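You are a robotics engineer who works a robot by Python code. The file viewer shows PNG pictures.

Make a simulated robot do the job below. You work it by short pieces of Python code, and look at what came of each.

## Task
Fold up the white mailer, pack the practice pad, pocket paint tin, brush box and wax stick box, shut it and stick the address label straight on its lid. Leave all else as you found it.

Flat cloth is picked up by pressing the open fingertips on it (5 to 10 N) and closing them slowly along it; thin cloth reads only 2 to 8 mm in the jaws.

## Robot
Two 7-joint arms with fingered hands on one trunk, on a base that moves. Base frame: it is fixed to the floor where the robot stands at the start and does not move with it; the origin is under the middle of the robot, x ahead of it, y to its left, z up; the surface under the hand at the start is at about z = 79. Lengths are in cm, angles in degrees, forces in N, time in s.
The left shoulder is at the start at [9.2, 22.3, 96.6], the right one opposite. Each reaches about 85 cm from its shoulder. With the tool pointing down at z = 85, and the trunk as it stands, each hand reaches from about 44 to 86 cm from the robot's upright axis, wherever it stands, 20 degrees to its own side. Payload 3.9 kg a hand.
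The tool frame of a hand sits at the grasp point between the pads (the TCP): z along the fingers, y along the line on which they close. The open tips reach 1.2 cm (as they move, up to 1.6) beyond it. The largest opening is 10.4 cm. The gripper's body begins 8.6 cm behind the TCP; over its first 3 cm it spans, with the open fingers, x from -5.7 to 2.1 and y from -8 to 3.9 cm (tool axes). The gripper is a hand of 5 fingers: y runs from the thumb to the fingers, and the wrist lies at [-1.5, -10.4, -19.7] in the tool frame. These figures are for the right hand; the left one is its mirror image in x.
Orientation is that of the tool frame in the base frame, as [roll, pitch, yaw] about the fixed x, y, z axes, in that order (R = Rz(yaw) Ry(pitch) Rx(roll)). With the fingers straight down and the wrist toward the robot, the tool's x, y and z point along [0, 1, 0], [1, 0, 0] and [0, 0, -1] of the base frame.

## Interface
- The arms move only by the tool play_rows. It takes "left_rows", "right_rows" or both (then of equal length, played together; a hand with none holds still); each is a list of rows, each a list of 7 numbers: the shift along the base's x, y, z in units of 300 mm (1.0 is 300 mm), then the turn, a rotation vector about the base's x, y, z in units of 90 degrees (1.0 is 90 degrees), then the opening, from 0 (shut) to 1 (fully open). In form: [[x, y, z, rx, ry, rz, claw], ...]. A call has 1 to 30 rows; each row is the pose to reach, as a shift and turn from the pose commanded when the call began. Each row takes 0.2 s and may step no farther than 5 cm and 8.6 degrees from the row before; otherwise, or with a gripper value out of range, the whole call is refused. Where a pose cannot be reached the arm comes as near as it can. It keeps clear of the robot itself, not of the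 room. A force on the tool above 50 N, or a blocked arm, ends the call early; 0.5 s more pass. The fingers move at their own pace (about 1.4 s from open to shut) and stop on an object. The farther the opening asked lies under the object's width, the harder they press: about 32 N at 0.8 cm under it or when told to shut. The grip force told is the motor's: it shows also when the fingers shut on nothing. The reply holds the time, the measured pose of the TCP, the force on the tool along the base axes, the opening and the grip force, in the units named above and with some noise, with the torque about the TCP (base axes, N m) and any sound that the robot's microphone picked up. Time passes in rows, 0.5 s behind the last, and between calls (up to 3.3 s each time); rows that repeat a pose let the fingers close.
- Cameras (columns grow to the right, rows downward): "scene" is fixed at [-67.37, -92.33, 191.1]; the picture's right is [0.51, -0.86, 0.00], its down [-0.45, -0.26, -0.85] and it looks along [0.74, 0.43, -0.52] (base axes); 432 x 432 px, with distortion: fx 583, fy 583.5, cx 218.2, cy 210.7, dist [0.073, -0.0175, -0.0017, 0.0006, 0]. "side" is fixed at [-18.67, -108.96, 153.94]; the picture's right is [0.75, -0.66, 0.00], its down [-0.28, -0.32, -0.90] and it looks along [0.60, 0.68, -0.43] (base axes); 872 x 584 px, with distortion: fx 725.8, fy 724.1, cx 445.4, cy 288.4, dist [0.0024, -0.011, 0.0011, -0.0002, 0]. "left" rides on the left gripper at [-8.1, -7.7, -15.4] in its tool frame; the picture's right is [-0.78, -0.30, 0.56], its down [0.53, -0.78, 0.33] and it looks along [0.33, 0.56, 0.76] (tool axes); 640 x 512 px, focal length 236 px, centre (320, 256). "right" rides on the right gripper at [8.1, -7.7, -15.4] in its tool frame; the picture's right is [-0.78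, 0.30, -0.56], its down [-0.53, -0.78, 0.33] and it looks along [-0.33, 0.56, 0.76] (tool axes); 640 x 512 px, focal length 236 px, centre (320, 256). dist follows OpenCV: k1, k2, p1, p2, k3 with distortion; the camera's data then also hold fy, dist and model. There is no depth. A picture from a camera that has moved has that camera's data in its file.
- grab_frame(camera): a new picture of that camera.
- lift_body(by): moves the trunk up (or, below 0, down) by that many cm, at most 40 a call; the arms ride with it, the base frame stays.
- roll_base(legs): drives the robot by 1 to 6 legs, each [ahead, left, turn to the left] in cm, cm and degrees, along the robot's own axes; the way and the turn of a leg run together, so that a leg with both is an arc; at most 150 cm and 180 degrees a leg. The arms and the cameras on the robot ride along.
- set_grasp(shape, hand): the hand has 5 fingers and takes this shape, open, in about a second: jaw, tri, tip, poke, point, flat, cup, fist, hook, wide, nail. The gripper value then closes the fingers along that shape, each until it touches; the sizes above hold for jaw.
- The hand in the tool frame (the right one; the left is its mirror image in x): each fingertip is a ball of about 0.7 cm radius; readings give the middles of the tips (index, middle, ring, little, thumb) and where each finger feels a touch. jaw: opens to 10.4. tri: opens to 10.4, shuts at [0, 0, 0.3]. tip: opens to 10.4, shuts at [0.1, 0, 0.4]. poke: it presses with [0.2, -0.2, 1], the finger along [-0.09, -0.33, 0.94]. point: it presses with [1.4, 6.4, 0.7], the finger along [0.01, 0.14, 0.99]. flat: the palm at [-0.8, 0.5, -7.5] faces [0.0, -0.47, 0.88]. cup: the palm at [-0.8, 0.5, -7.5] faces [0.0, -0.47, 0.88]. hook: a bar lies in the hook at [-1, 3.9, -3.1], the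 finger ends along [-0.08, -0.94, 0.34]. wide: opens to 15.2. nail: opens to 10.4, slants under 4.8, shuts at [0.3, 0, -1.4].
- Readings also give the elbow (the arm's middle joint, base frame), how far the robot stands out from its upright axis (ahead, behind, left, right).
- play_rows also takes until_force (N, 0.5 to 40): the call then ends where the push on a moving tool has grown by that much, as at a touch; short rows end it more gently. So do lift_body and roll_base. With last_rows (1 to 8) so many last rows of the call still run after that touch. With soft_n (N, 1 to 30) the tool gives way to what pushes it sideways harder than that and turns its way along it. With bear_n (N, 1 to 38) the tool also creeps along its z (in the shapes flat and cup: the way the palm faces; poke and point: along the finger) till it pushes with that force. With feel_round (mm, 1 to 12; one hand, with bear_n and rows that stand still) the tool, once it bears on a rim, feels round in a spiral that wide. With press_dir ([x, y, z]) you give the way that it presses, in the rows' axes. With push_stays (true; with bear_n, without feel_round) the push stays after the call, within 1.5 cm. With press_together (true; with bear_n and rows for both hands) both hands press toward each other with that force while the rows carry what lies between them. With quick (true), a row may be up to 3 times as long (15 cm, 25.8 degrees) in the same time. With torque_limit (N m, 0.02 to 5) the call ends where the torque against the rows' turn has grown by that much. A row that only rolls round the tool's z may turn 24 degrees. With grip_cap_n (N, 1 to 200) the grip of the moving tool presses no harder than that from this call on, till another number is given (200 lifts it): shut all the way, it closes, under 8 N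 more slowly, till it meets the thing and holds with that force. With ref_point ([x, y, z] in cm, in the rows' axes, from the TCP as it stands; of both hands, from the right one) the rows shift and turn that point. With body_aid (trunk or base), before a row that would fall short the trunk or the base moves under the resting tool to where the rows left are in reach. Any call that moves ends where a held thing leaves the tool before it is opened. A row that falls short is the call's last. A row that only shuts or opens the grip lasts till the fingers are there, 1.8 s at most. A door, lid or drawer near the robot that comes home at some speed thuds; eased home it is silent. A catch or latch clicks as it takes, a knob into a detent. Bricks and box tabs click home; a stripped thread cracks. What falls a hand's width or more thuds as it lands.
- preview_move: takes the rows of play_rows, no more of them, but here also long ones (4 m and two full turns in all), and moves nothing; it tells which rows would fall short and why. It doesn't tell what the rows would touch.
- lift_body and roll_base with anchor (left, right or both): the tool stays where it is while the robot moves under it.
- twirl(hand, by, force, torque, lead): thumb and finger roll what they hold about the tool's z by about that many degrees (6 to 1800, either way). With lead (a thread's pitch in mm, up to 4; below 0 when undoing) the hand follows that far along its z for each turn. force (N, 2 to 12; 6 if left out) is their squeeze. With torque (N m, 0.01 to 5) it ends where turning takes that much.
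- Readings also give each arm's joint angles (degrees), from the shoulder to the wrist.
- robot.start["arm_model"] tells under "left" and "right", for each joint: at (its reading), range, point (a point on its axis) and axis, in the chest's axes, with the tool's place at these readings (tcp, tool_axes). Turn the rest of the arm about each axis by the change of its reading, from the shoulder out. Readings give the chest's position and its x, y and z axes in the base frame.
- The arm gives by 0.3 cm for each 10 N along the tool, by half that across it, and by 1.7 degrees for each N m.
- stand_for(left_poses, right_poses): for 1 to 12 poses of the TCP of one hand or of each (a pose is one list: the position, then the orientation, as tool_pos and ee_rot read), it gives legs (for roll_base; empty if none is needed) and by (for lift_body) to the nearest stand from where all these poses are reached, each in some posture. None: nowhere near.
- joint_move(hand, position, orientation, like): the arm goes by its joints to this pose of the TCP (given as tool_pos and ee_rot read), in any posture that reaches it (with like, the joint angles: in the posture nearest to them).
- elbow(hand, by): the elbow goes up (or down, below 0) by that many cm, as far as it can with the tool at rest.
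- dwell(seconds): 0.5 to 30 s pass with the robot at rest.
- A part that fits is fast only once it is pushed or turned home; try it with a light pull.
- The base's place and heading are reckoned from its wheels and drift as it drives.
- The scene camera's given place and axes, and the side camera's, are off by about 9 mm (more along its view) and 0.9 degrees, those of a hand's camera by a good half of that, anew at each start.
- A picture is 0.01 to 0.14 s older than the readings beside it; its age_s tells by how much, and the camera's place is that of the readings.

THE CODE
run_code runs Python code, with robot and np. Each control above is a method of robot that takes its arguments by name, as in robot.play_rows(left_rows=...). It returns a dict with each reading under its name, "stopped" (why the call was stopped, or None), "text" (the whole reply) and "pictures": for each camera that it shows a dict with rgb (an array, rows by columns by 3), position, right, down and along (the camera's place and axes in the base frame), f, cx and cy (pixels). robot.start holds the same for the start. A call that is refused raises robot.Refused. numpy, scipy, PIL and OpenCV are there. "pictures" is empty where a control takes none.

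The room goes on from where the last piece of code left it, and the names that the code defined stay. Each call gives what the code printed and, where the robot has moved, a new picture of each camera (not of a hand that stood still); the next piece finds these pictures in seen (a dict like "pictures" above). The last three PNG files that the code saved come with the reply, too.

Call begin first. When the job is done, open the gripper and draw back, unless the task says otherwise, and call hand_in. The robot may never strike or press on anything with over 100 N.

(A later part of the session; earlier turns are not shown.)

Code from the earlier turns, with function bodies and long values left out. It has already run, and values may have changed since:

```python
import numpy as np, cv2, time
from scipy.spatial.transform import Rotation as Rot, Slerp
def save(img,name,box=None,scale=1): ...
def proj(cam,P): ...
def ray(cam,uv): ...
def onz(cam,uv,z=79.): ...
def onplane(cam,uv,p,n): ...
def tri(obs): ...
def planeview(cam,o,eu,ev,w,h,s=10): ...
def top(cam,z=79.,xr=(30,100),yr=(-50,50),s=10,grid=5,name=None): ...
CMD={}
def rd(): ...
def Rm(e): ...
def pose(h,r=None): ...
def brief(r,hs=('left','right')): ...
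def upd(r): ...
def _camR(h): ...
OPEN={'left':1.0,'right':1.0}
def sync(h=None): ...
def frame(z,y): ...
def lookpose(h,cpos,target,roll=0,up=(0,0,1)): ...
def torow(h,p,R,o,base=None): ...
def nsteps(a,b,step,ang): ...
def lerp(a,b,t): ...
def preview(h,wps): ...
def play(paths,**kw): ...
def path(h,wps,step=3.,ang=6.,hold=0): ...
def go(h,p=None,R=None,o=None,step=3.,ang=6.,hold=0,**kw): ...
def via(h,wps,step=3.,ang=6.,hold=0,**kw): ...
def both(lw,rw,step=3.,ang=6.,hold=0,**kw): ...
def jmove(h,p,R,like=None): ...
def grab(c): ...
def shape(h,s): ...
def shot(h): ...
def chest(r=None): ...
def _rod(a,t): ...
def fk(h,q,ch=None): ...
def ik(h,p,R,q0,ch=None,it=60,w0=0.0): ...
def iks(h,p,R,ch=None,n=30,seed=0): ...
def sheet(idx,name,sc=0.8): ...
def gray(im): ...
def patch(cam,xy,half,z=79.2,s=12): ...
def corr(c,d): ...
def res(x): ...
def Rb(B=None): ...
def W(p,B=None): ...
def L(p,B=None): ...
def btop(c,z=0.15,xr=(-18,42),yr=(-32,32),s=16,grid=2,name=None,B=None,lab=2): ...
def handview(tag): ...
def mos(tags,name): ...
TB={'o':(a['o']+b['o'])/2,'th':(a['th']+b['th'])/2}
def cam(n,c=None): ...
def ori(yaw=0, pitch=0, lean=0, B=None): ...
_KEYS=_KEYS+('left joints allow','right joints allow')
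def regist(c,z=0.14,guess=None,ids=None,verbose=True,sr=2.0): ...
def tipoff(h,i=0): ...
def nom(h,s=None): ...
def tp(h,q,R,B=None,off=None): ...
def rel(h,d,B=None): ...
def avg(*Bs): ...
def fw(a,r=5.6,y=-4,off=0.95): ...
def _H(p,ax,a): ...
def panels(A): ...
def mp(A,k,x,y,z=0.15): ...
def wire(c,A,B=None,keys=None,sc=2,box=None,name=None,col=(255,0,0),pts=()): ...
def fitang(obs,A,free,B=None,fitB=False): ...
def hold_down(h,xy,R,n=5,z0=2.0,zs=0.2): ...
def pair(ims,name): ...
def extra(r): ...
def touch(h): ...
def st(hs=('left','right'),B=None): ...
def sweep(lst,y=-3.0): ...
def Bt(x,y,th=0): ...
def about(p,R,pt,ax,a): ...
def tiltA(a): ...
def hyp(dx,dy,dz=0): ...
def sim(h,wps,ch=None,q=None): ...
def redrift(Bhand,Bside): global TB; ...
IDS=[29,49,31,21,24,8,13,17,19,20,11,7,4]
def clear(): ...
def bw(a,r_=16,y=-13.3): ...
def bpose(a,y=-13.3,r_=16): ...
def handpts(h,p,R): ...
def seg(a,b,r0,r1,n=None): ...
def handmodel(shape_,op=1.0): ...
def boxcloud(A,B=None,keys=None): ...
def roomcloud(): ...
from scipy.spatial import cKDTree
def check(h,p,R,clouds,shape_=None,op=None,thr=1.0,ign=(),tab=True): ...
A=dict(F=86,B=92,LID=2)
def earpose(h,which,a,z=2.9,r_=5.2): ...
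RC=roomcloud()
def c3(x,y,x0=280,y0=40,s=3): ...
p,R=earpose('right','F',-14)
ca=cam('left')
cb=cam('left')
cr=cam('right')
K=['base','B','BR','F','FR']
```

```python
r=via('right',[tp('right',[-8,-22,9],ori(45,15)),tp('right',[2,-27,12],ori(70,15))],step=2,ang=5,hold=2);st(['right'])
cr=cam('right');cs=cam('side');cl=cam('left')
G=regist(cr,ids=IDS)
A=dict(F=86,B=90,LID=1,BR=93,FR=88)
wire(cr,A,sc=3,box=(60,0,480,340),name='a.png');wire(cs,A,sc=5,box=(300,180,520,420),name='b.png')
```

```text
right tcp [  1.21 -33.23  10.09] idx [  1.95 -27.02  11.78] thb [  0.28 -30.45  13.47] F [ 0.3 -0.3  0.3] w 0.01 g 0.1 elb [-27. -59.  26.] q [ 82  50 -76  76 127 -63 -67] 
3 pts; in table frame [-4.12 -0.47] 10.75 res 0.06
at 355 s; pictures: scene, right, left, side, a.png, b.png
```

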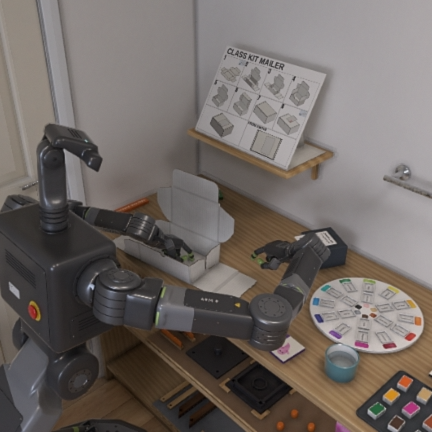

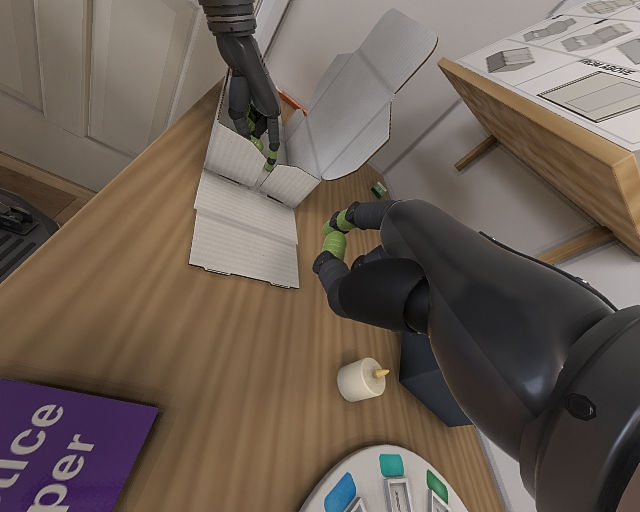

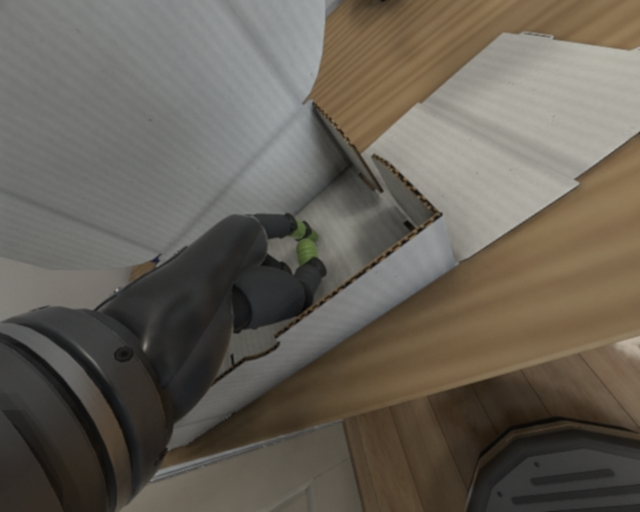

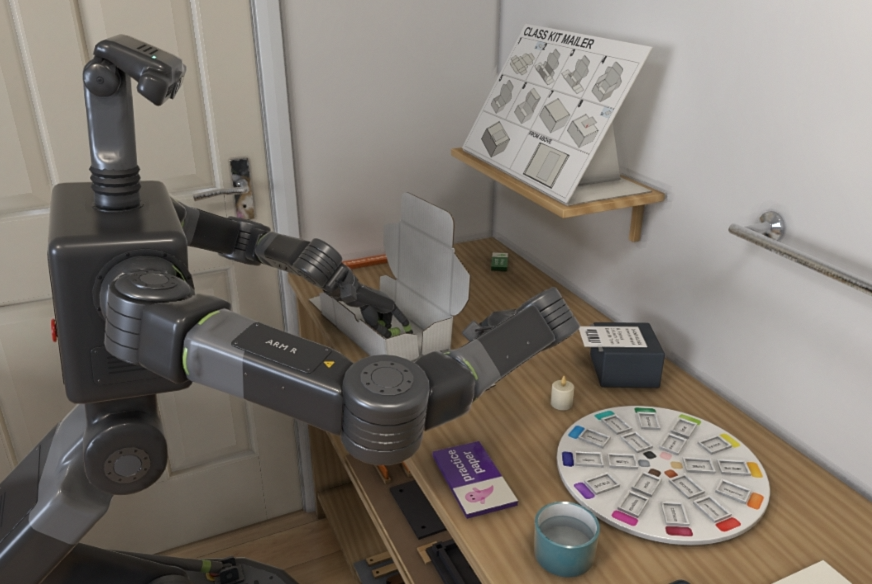

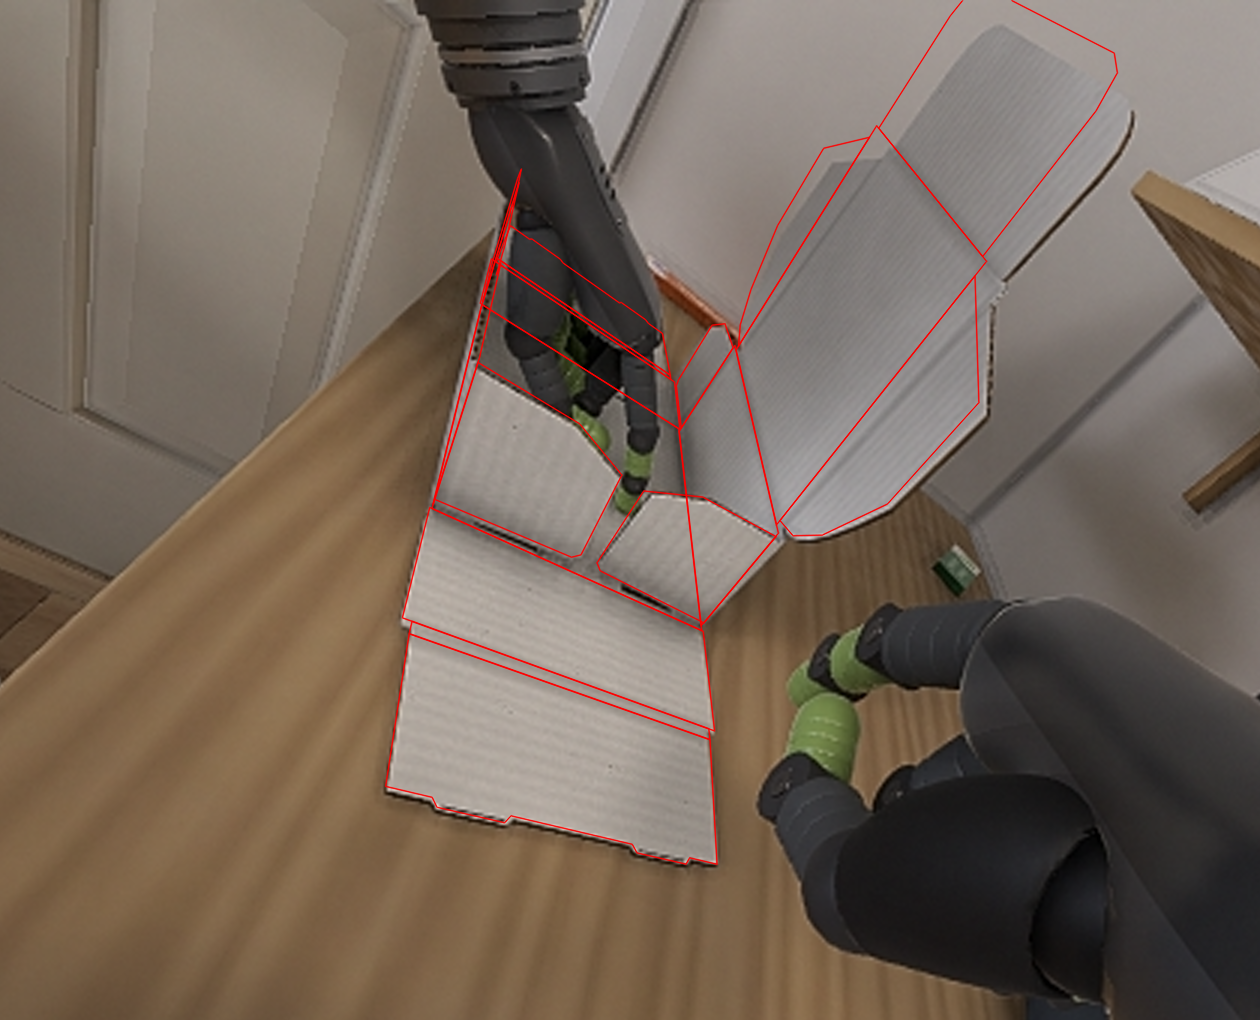

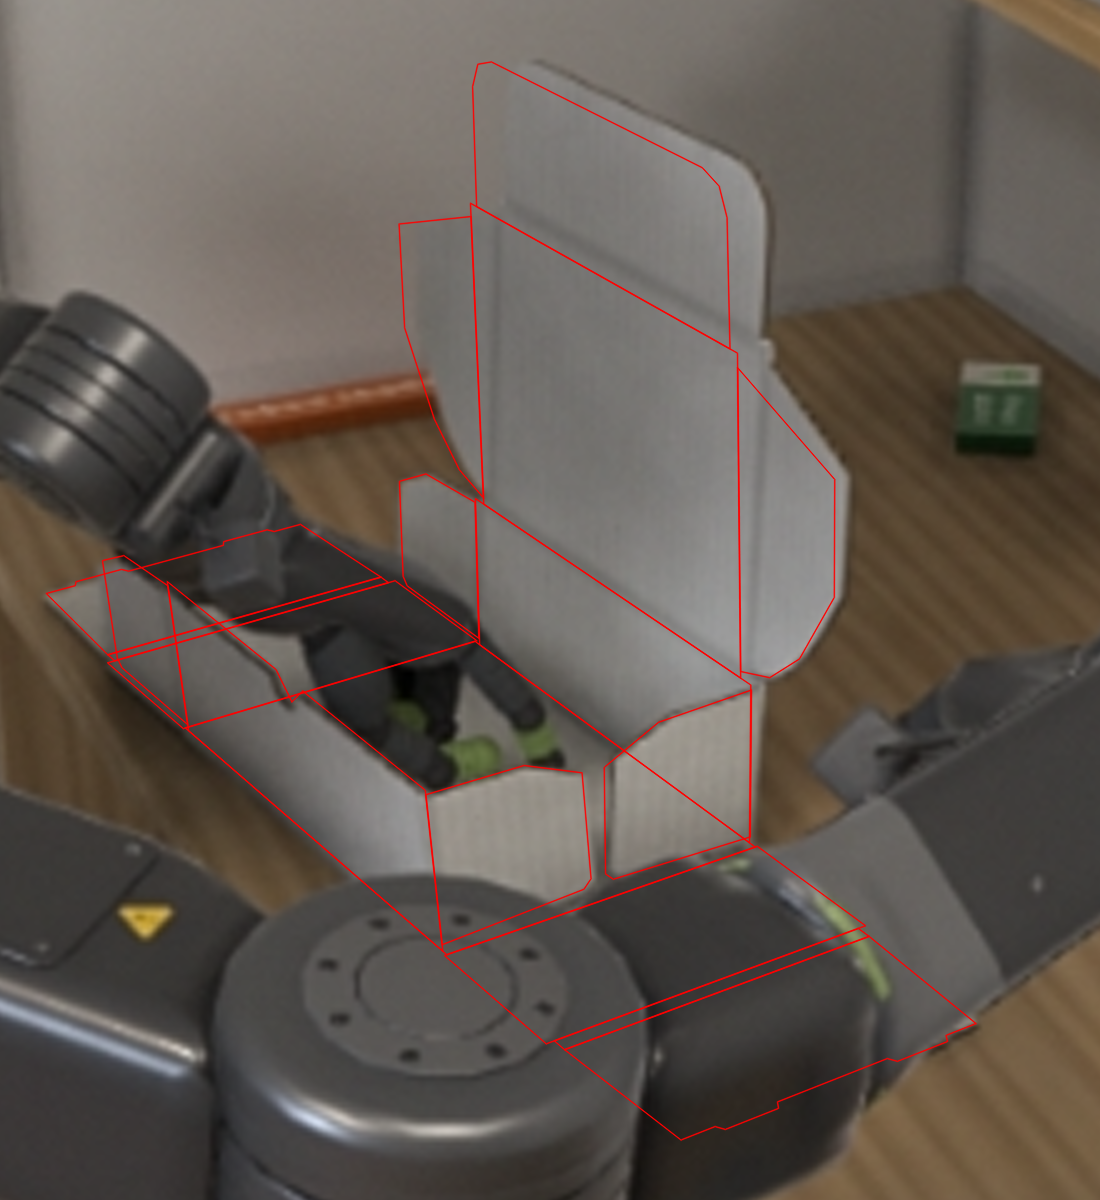

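```python
BX=avg(G,{'o':W([-4.06,-0.34,0],TB),'th':TB['th']+10.0})
r=via('right',[(rel('right',[-8,-8,4]),)],step=3)
r=via('left',[(rel('left',[0.7,0,1.5]),),(rel('left',[0.7,0,8]),),(W([-6,0,12.5]),ori(0,0))],step=1.5);clear()
shape('left','jaw')
r=via('left',[(W([-7.5,0,12]),ori(0,0),0.45)],step=2,hold=3)
r=via('left',[(W([-7.5,0,4.5]),)],step=1.5,hold=1)
r=go('left',o=0.0,hold=6,grip_cap_n=15);st(['left']);clear()
Bn=Bt(-7.5,-2,-12)
Bh=Bt(-7.5,-2,-17)
r=via('left',[(W([-7.5,0,4.7],Bn),ori(0,0,B=Bh))],step=0.4,ang=1.5,hold=2);st(['left'],B=Bn);clear()
cr=cam('right');cs=cam('side');cl=cam('left')
wire(cr,A,B=Bn,sc=2.5,box=(60,0,480,400),name='a.png');wire(cs,A,B=Bn,sc=4,box=(280,180,520,440),name='b.png')
```

```text
left arm axis to handle 11.3 to door 17.5
left tcp [-7.51 -0.13  4.59] idx [-7.25 -0.82  4.25] thb [-8.45 -0.17  4.33] F [ 0.  -0.3  0.2] w 0.01 g 15.3 elb [-24.  28.  22.] q [  75   37  -84  131   36 -101   96] touch: [[-0.64, -0.1, 0.43], [0.88, -0.2, 0.38], [2.76, -0.2, 0.1], -, [0.03, -0.47, 0.19]]
left arm axis to handle 10.3 to door 16.5
  >> the left forearm leant on something, up to 20 N
left tcp [-7.35 -0.36  4.78] idx [-7.16 -1.07  4.44] thb [-8.21 -0.31  4.48] F [-0.2  0.5  0.2] w 0.01 g 15.0 elb [-28.  34.  24.] q [ 76  51 -86 139  38 -79  73] touch: [[-0.61, -0.12, 0.52], [1.0, -0.22, 0.42], [2.65, -0.38, 0.0], -, [0.06, -0.39, 0.29]]
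left arm axis to handle 4.5 to door 10.6
at 371 s; pictures: scene, right, left, side, a.png, b.png
```

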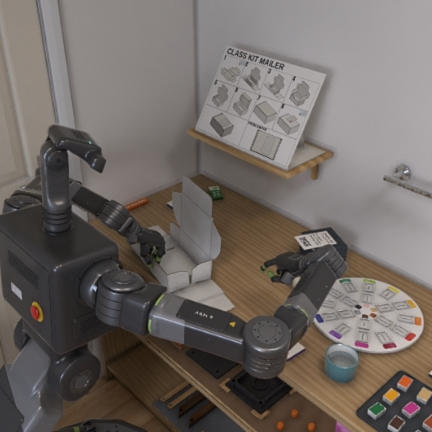

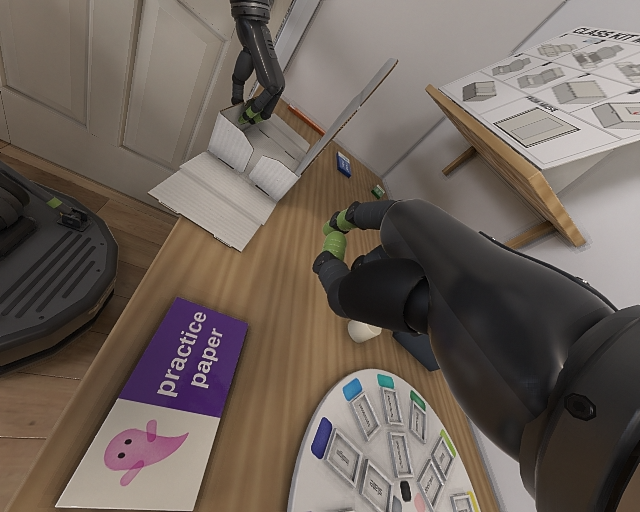

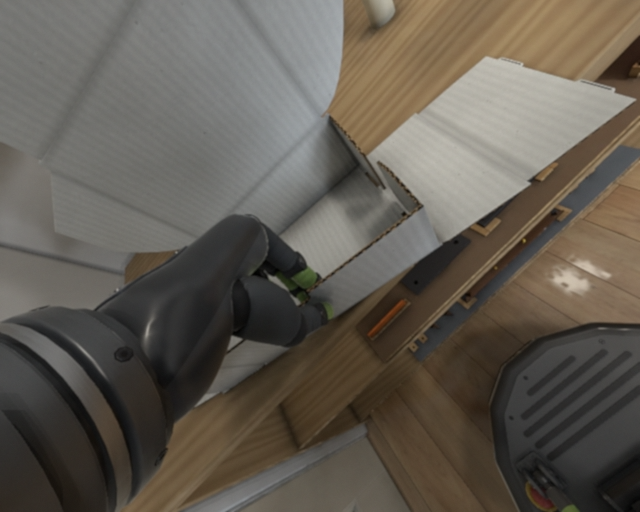

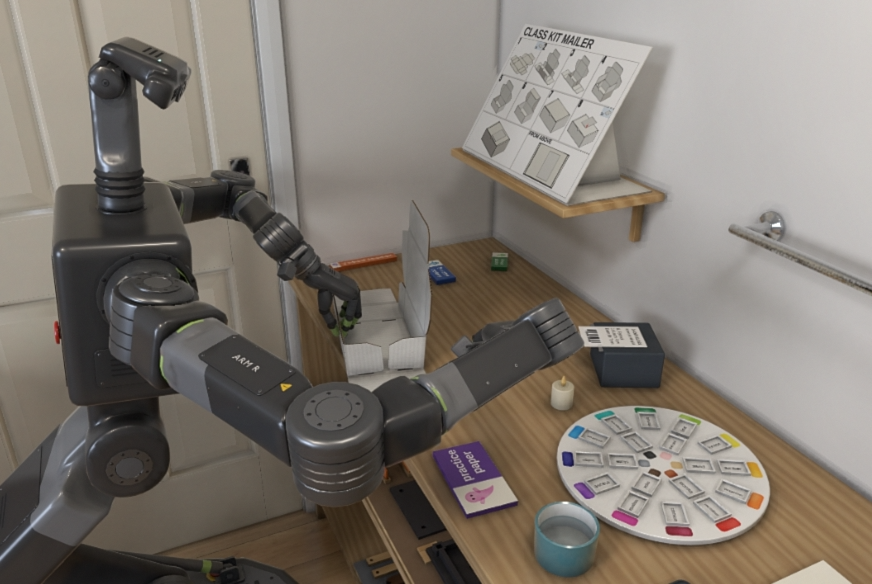

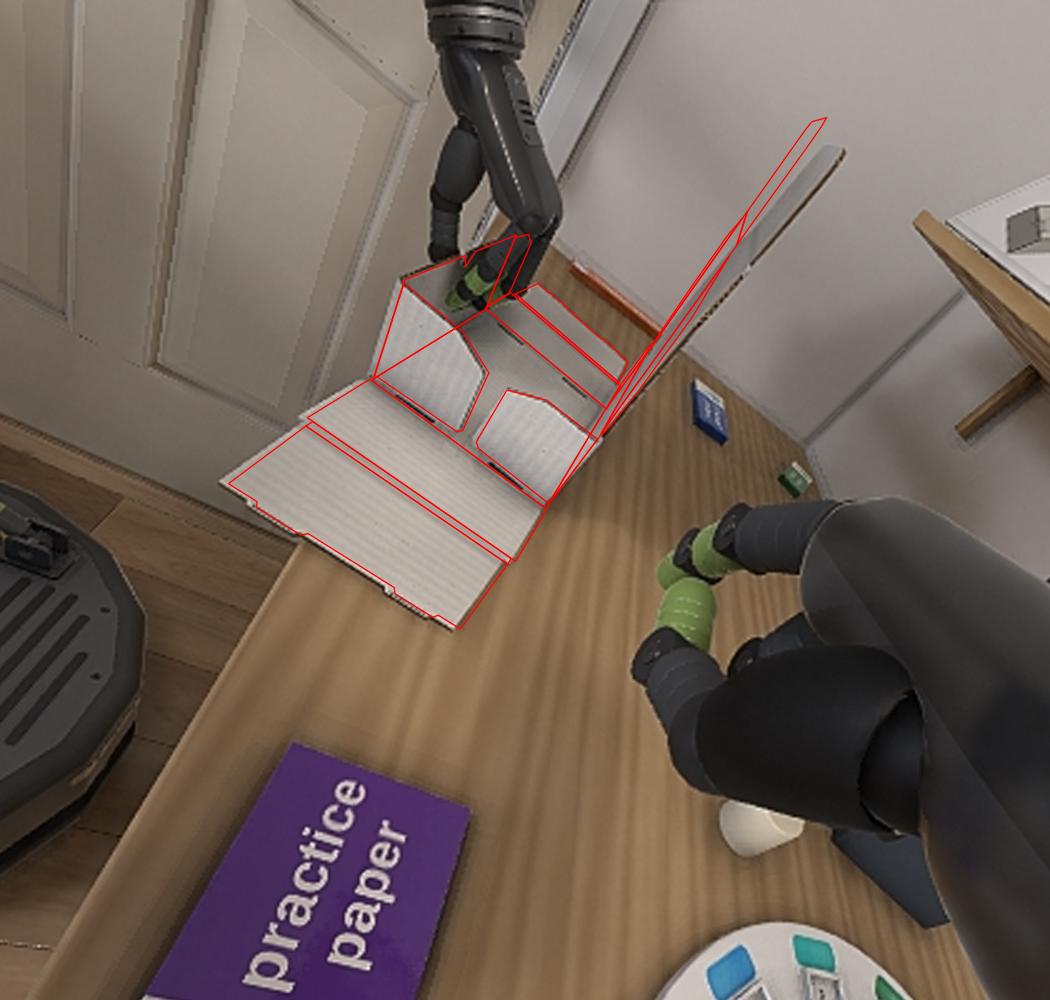

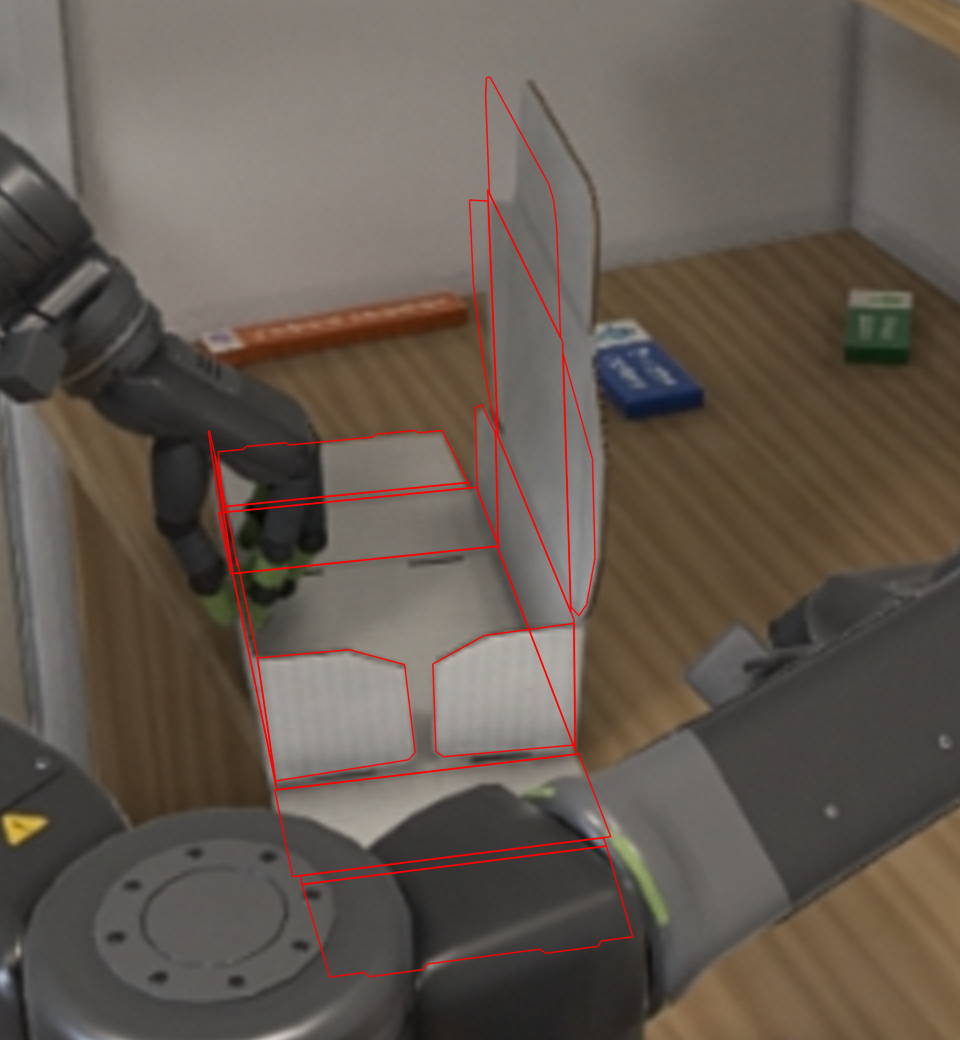

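```python
r=upd(robot.roll_base(legs=[[-5,-9,0]],anchor='left'));sync();extra(r);st(B=Bn);clear();print(L([*r['robot x, y, heading'][:2],79],TB),r['robot x, y, heading'])
save(grab('side'),'a.png',(150,120,330,260),5)
```

```text
>> the left forearm leant on something, up to 32 N
  >> hardest press of base, trunk or arm so far: 32 N
left tcp [-7.71 -0.04  4.77] idx [-7.39 -0.76  4.35] thb [-8.63 -0.01  4.46] F [ 0.1 -0.2  0.3] w 0.01 g 15.4 elb [-40.  30.  27.] q [ 77  67 -83 130  48 -62  54] touch: [[-0.58, -0.13, 0.49], [1.15, -0.09, 0.43], [2.7, -0.46, 0.11], -, [0.01, -0.39, 0.3]]
right tcp [  9.27 -48.16  14.18] idx [  7.66 -42.12  15.88] thb [  7.4  -45.93  17.57] F [ 0.2 -0.2 -1.1] w 0.01 g 0.1 elb [-39. -73.  28.] q [ 83  67 -73  85 132 -71 -69] 
left arm axis to handle 10.7 to door 14.5
[-57.65 -21.75   0.  ] [2.71, -9.39, -16.8]
at 374 s; hardest press of base, trunk or arm so far: 32 N; pictures: scene, right, left, side, a.png
```

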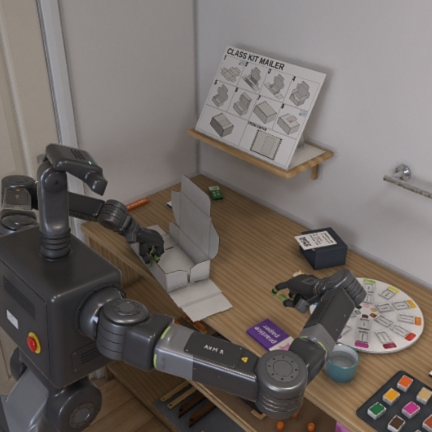

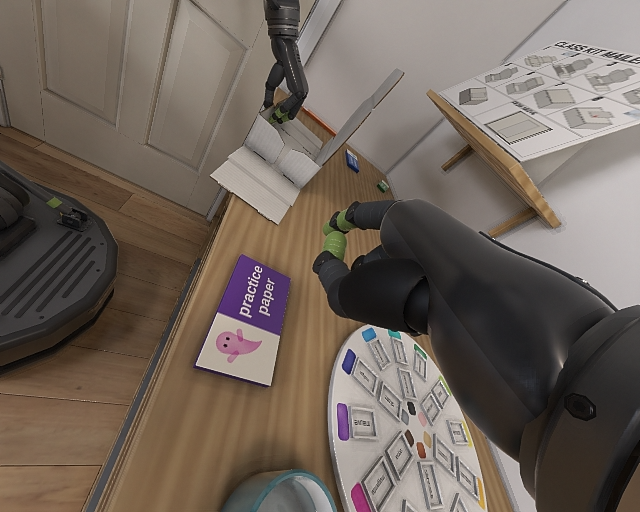

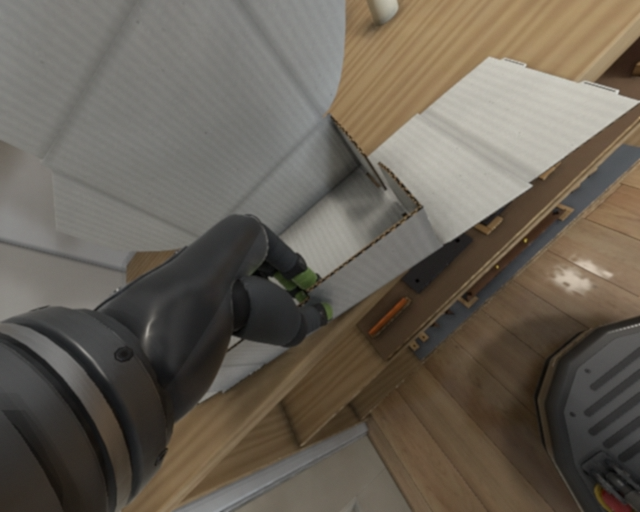

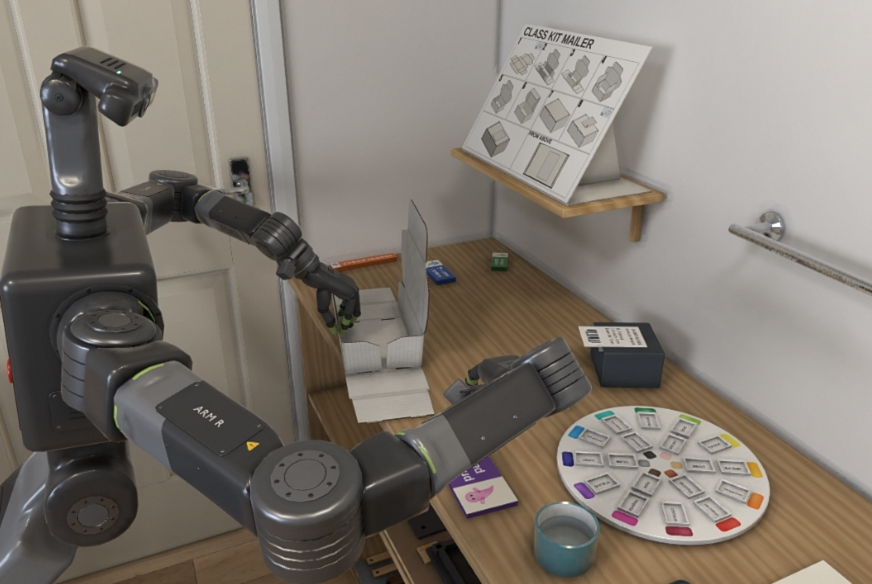

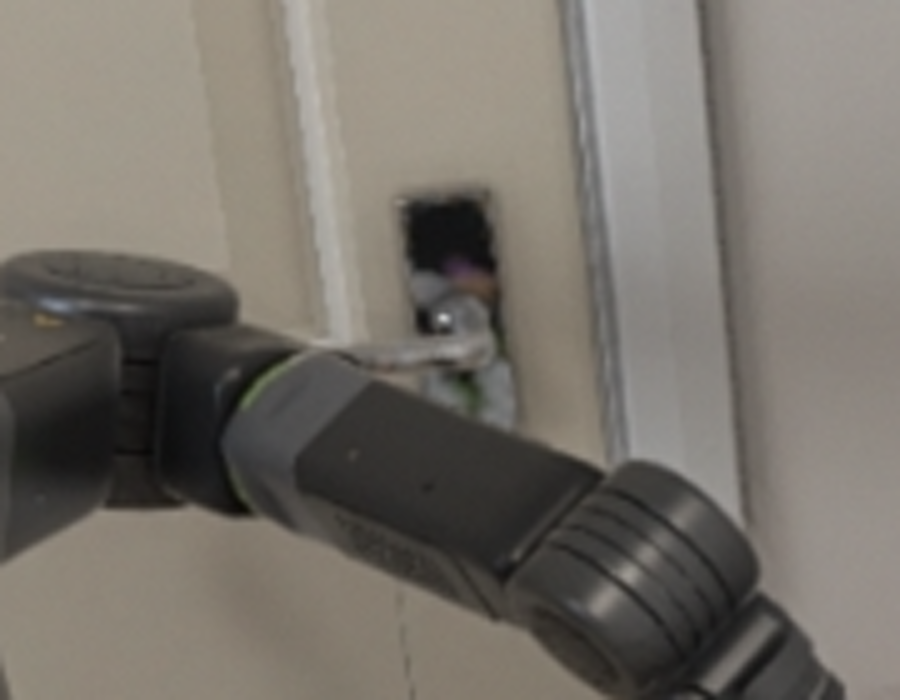

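```python
r=upd(robot.elbow(hand='left',by=-14));extra(r);st(['left'],B=Bn);clear()
HANDLE=np.array([[-23.5-11*s,38.3,23] for s in np.linspace(0,1,8)]+[[-23.5,41.5,23]])
def arm_clear(S_,E,Wr):
    pts=np.vstack([S_+(E-S_)*s for s in np.linspace(0.3,1,8)]+[E+(Wr-E)*s for s in np.linspace(0,1,12)])
    return min(np.linalg.norm(pts[:,None]-HANDLE[None],axis=2).min(),(np.where(pts[:,0]>-19,42,44.3)-pts[:,1]).min())
GUARD={'on':True,'min':7.5}
def guard(pth,ch=None,verbose=False):
    q=rd()['left_joint angles'];worst=(99,None);nomw=99
    for i,x in list(enumerate(pth))[::2]+[(len(pth)-1,pth[-1])]:
        q,e,P=ik('left',x[0],x[1],q,ch);P=L(P,TB);S_,E,Wr=P[1],P[3],P[5];ax=(Wr-S_)/np.linalg.norm(Wr-S_)
        nomw=min(nomw,arm_clear(S_,E,Wr))
        for sw in (-25,-12,0,12,25):
            c=arm_clear(S_,S_+Rot.from_rotvec(ax*sw,degrees=True).apply(E-S_),Wr)
            if c<worst[0]:worst=(c,i)
    if verbose:print('guard nominal',round(nomw,1),'worst',worst)
    return worst
_play0=play
def play(paths,**kw):
    if 'left' in paths and GUARD['on']:
        w=guard(paths['left'])
        if w[0]<GUARD['min']: raise RuntimeError('left arm could come within %.1f of door/handle at row %d'%w)
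    r=_play0(paths,**kw)
    if 'leant' in r['text']: raise RuntimeError('arm leant on something')
    return r
cr=cam('right');cs=cam('side');cl=cam('left')
a=regist(cl,guess=Bn,ids=IDS);b=regist(cr,guess=Bn,ids=IDS);s_=regist(cs,guess=Bn,ids=IDS)
A=dict(F=86,B=89,LID=-2,BR=93,FR=88)
wire(cl,A,B=Bn,sc=2.5,box=(200,30,640,400),name='a.png');wire(cs,A,B=Bn,sc=4,box=(280,180,520,440),name='b.png')
```

```text
>> hardest press of base, trunk or arm so far: 32 N
left tcp [-7.72 -0.04  4.77] idx [-7.45 -0.49  4.36] thb [-8.64 -0.01  4.46] F [-0.4  0.7 -0.8] w 0.01 g 15.2 elb [-43.  26.  13.] q [ 33  51 -30 130  43 -83  34] touch: [[-0.43, -0.14, 0.33], [1.04, -0.15, 0.43], [2.72, -0.38, 0.1], -, [0.09, -0.41, 0.29]]
left arm axis to handle 18.0 to door 18.8
regist failed 0
6 pts; in table frame [-7.84 -1.3 ] -11.19 res 0.05
4 pts; in table frame [-7.78 -1.4 ] -11.43 res 0.02
at 376 s; hardest press of base, trunk or arm so far: 32 N; pictures: scene, side, a.png, b.png
```

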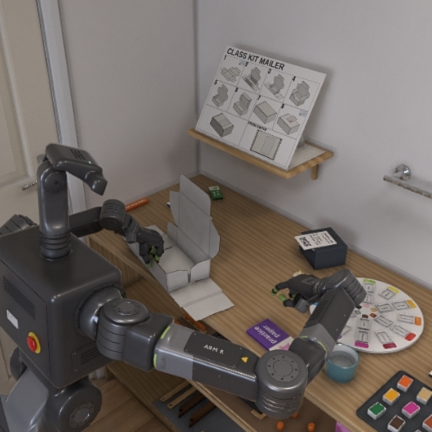

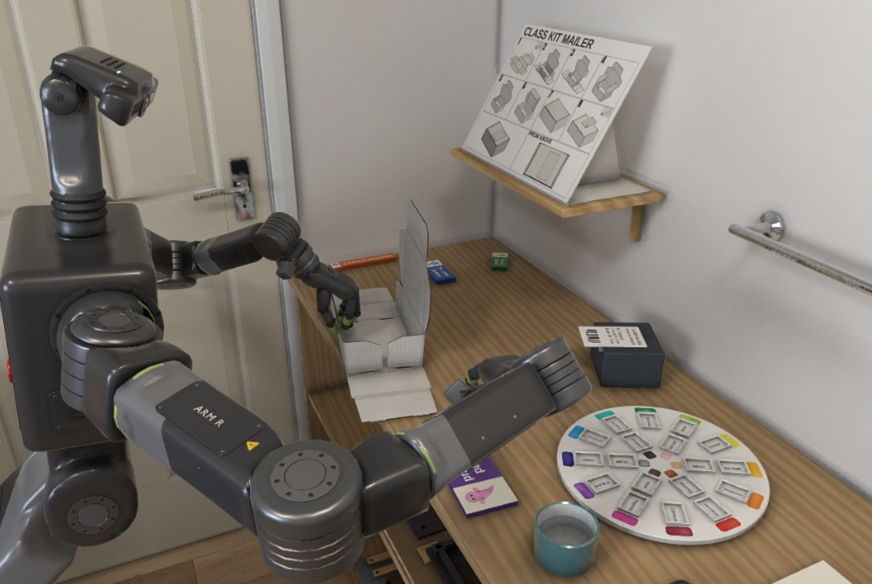

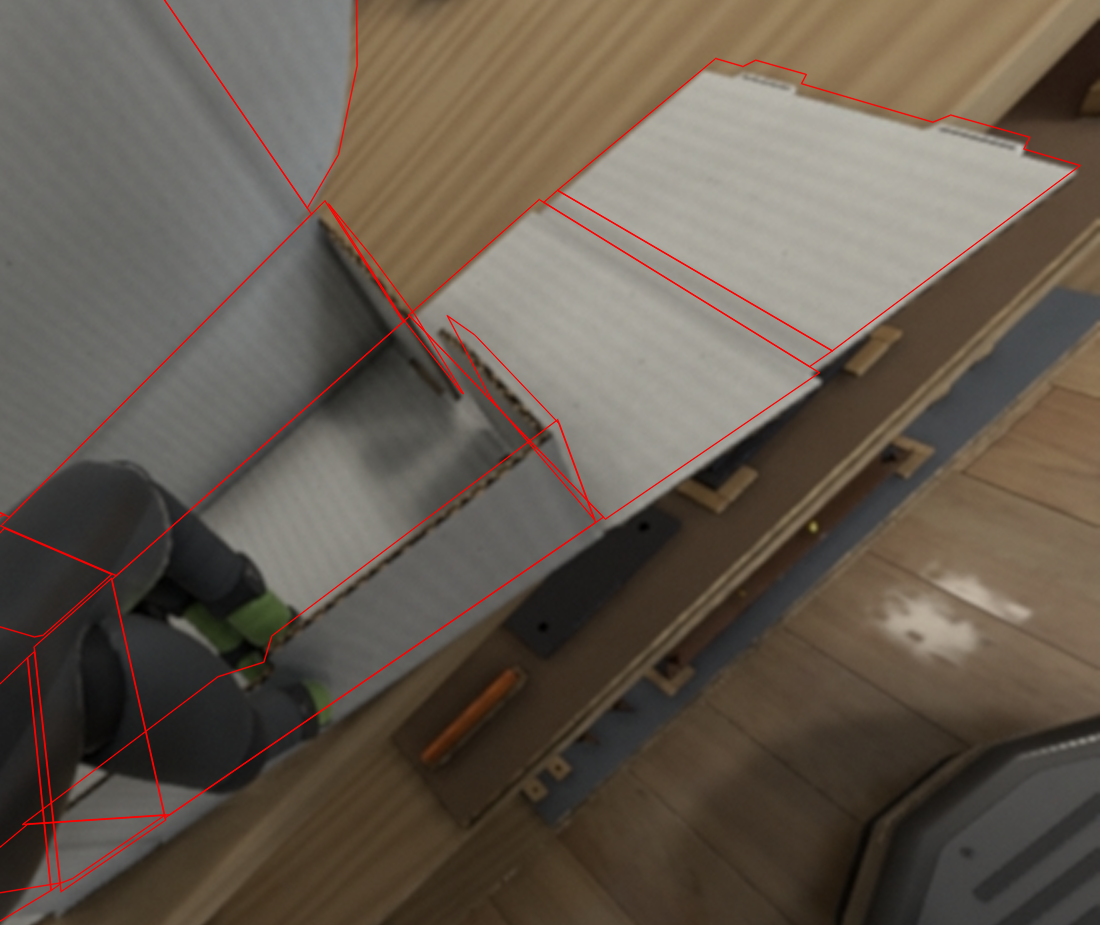

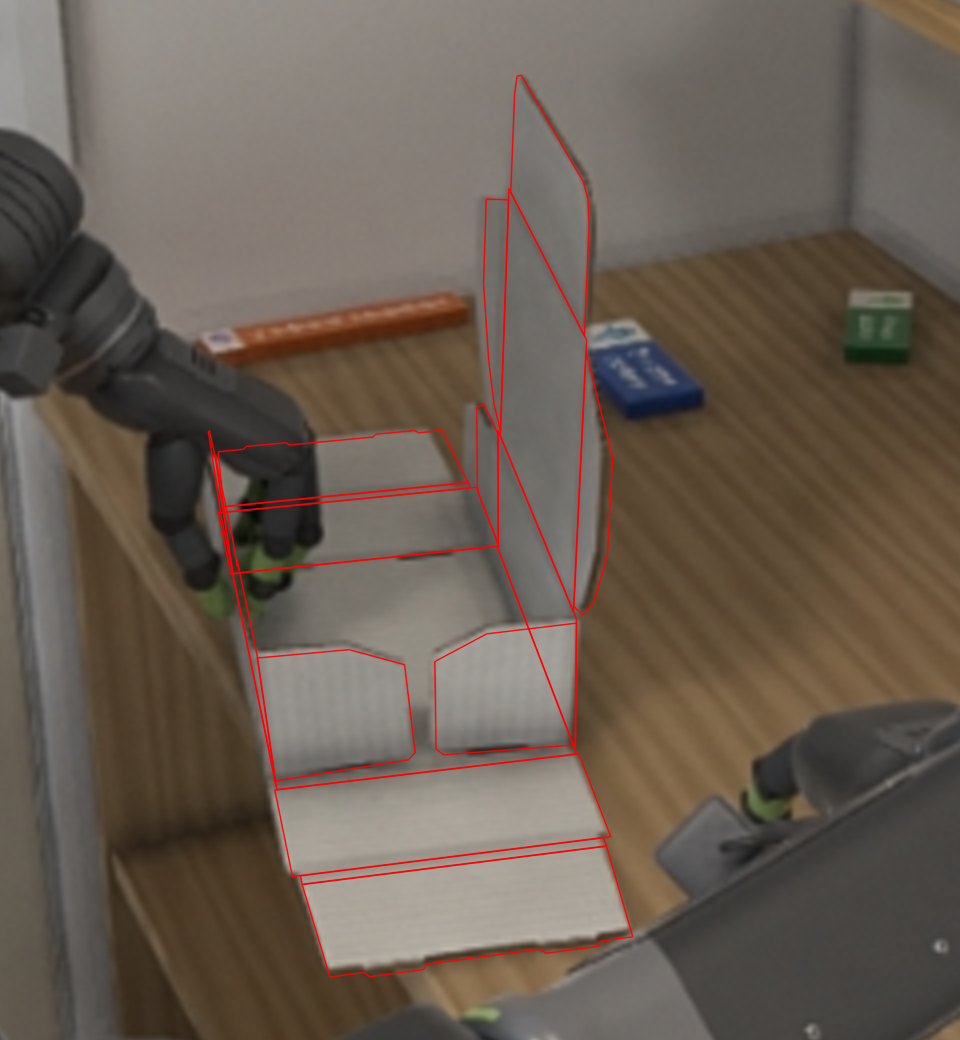

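```python
BX=avg(b,s_)
r=via('left',[(CMD['left'][0]+Rb(TB).apply([0.2,-5,-0.1]),ori(-2,0))],step=0.4,ang=1,hold=2)
r=go('left',o=0.5,hold=5)
r=via('left',[(rel('left',[0,0,7.5]),)],step=1.5);clear()
G={'o':BX['o']+Rb(TB).apply([0,-5,0]),'th':BX['th']}
BX=regist(cam('right'),guess=G,ids=IDS,sr=2.5);regist(cam('side'),guess=G,ids=IDS,sr=2.5)
r=via('left',[(W([-5,5.5,13]),ori(0,0),1.0)],step=2,hold=3)
shape('left','point');print(rd()['left_fingertips']);clear()
Rl=ori(0,-3)
print(check('left',*tp('left',[3.6,4.5,0.8],Rl),boxcloud(A)))
r=via('left',[tp('left',[3.6,4.5,9],Rl)],step=2)
hold_down('left',[3.6,4.5],Rl,11,z0=2.5);clear()
cr=cam('right');BX=regist(cr,ids=IDS);regist(cam('side'),ids=IDS)
```

```text
>> hardest press of base, trunk or arm so far: 32 N
  >> hardest press of base, trunk or arm so far: 32 N
  >> hardest press of base, trunk or arm so far: 32 N
left arm axis to handle 19.8 to door 23.8
7 pts; in table frame [-7.5  -5.89] -6.73 res 0.07
3 pts; in table frame [-7.52 -5.83] -6.81 res 0.03
  >> hardest press of base, trunk or arm so far: 32 N
  >> hardest press of base, trunk or arm so far: 32 N
[[-1.39, 6.58, -0.22], [1.08, -0.62, -5.57], [2.5, -1.08, -5.63], [3.77, -1.02, -6.1], [-1.79, 3.34, -2.68]]
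left arm axis to handle 17.2 to door 21.4
['itip-base -0.1', 'itip-table -0.0']
  >> hardest press of base, trunk or arm so far: 32 N
  >> hardest press of base, trunk or arm so far: 32 N
  >> hardest press of base, trunk or arm so far: 32 N
  >> hardest press of base, trunk or arm so far: 32 N
  >> hardest press of base, trunk or arm so far: 32 N
  >> hardest press of base, trunk or arm so far: 32 N
  >> hardest press of base, trunk or arm so far: 32 N
left tcp [-2.48  5.97  0.98] idx [3.85 4.61 0.83] thb [0.7  4.15 3.61] F [-1.2  1.1  9.9] w 9.61 g 0.0 elb [-40.  23.  11.] q [ 37  43 -34 116  35 -83  37] touch: [[-1.6, 6.74, 0.52], -, -, -, -]
left arm axis to handle 20.7 to door 22.2
5 pts; in table frame [-7.79 -5.74] -5.6 res 0.02
regist failed 1
at 394 s; hardest press of base, trunk or arm so far: 32 N; pictures: scene, left, side
```

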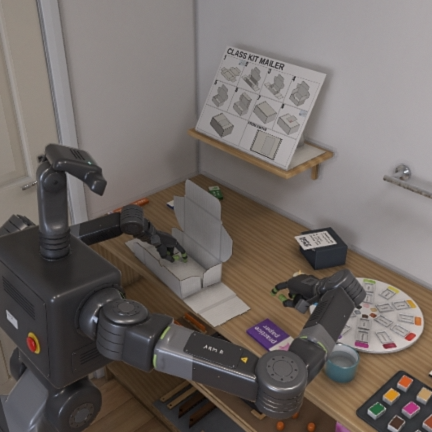

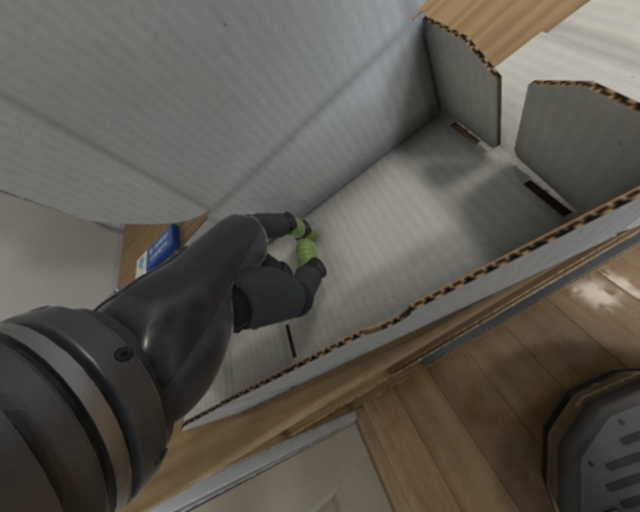

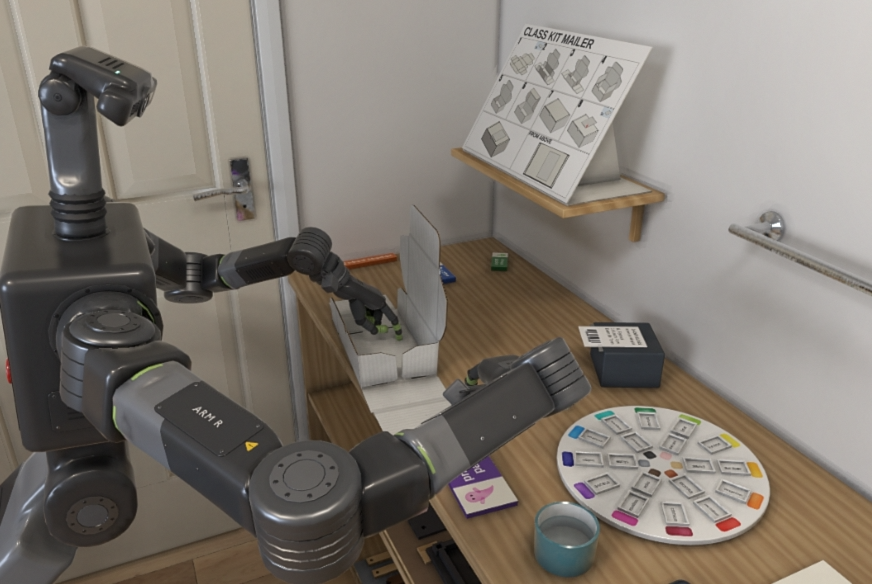

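```python
_KEYS=_KEYS+('hardest press',)
R=ori(25,0)
r=via('right',[tp('right',[6,-26,9],R),tp('right',[8.4,-23,2],R)],step=2.5,ang=5,hold=1)
r=via('right',[tp('right',[8.4,-23,0.2],R)],step=0.25,until_force=2);st(['right'])
r=via('right',[(rel('right',[-3.6,0.2,0]),)],step=0.3,hold=2);st()
r=via('right',[(rel('right',[0.5,0,1]),),(rel('right',[-2,-6,11]),ori(40,15))],step=2,hold=1)
G={'o':W([-0.4,0.3,0]),'th':BX['th']-5}
cr=cam('right');BX=regist(cr,guess=G,ids=IDS,sr=2.5)
print(L(W([-6.7,-24,0]),TB))
wire(cr,A,sc=2,name='a.png',box=(0,0,500,450));wire(cam('left'),A,sc=2,name='b.png',box=(150,0,640,450))
```

```text
right tcp [  2.96 -26.92   0.58] idx [  7.99 -23.02   0.6 ] thb [  5.02 -23.99   3.26] F [-0.7 -0.4  2.3] w 0.01 g 0.0 elb [-30. -65.  25.] q [ 80  44 -91 111  44 -61  59] touch: [[1.42, 6.25, 0.57], -, -, -, -]
STOPPED: stopped in row 8 (right hand): the force on the tool changed by as much as was asked; the commanded pose now l
left tcp [-1.96  5.95  0.95] idx [4.21 4.37 0.9 ] thb [1.16 4.05 3.6 ] F [-0.1 -0.2  2.5] w 0.02 g 0.0 elb [-40.  23.  11.] q [ 37  44 -34 117  34 -82  37] touch: [[-1.43, 6.23, 0.58], -, -, -, -]
right tcp [ -0.69 -26.75   0.55] idx [  4.35 -22.84   0.53] thb [  1.38 -23.81   3.21] F [ 0.8 -0.1  2. ] w 9.61 g 0.2 elb [-30. -66.  24.] q [ 78  45 -91 118  40 -65  64] touch: [[1.57, 6.1, 0.46], -, -, -, -]
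regist failed 2
[-19.16 -27.76   0.  ]
at 407 s; hardest press of base, trunk or arm so far: 32 N; pictures: scene, right, left, side, a.png, b.png
```

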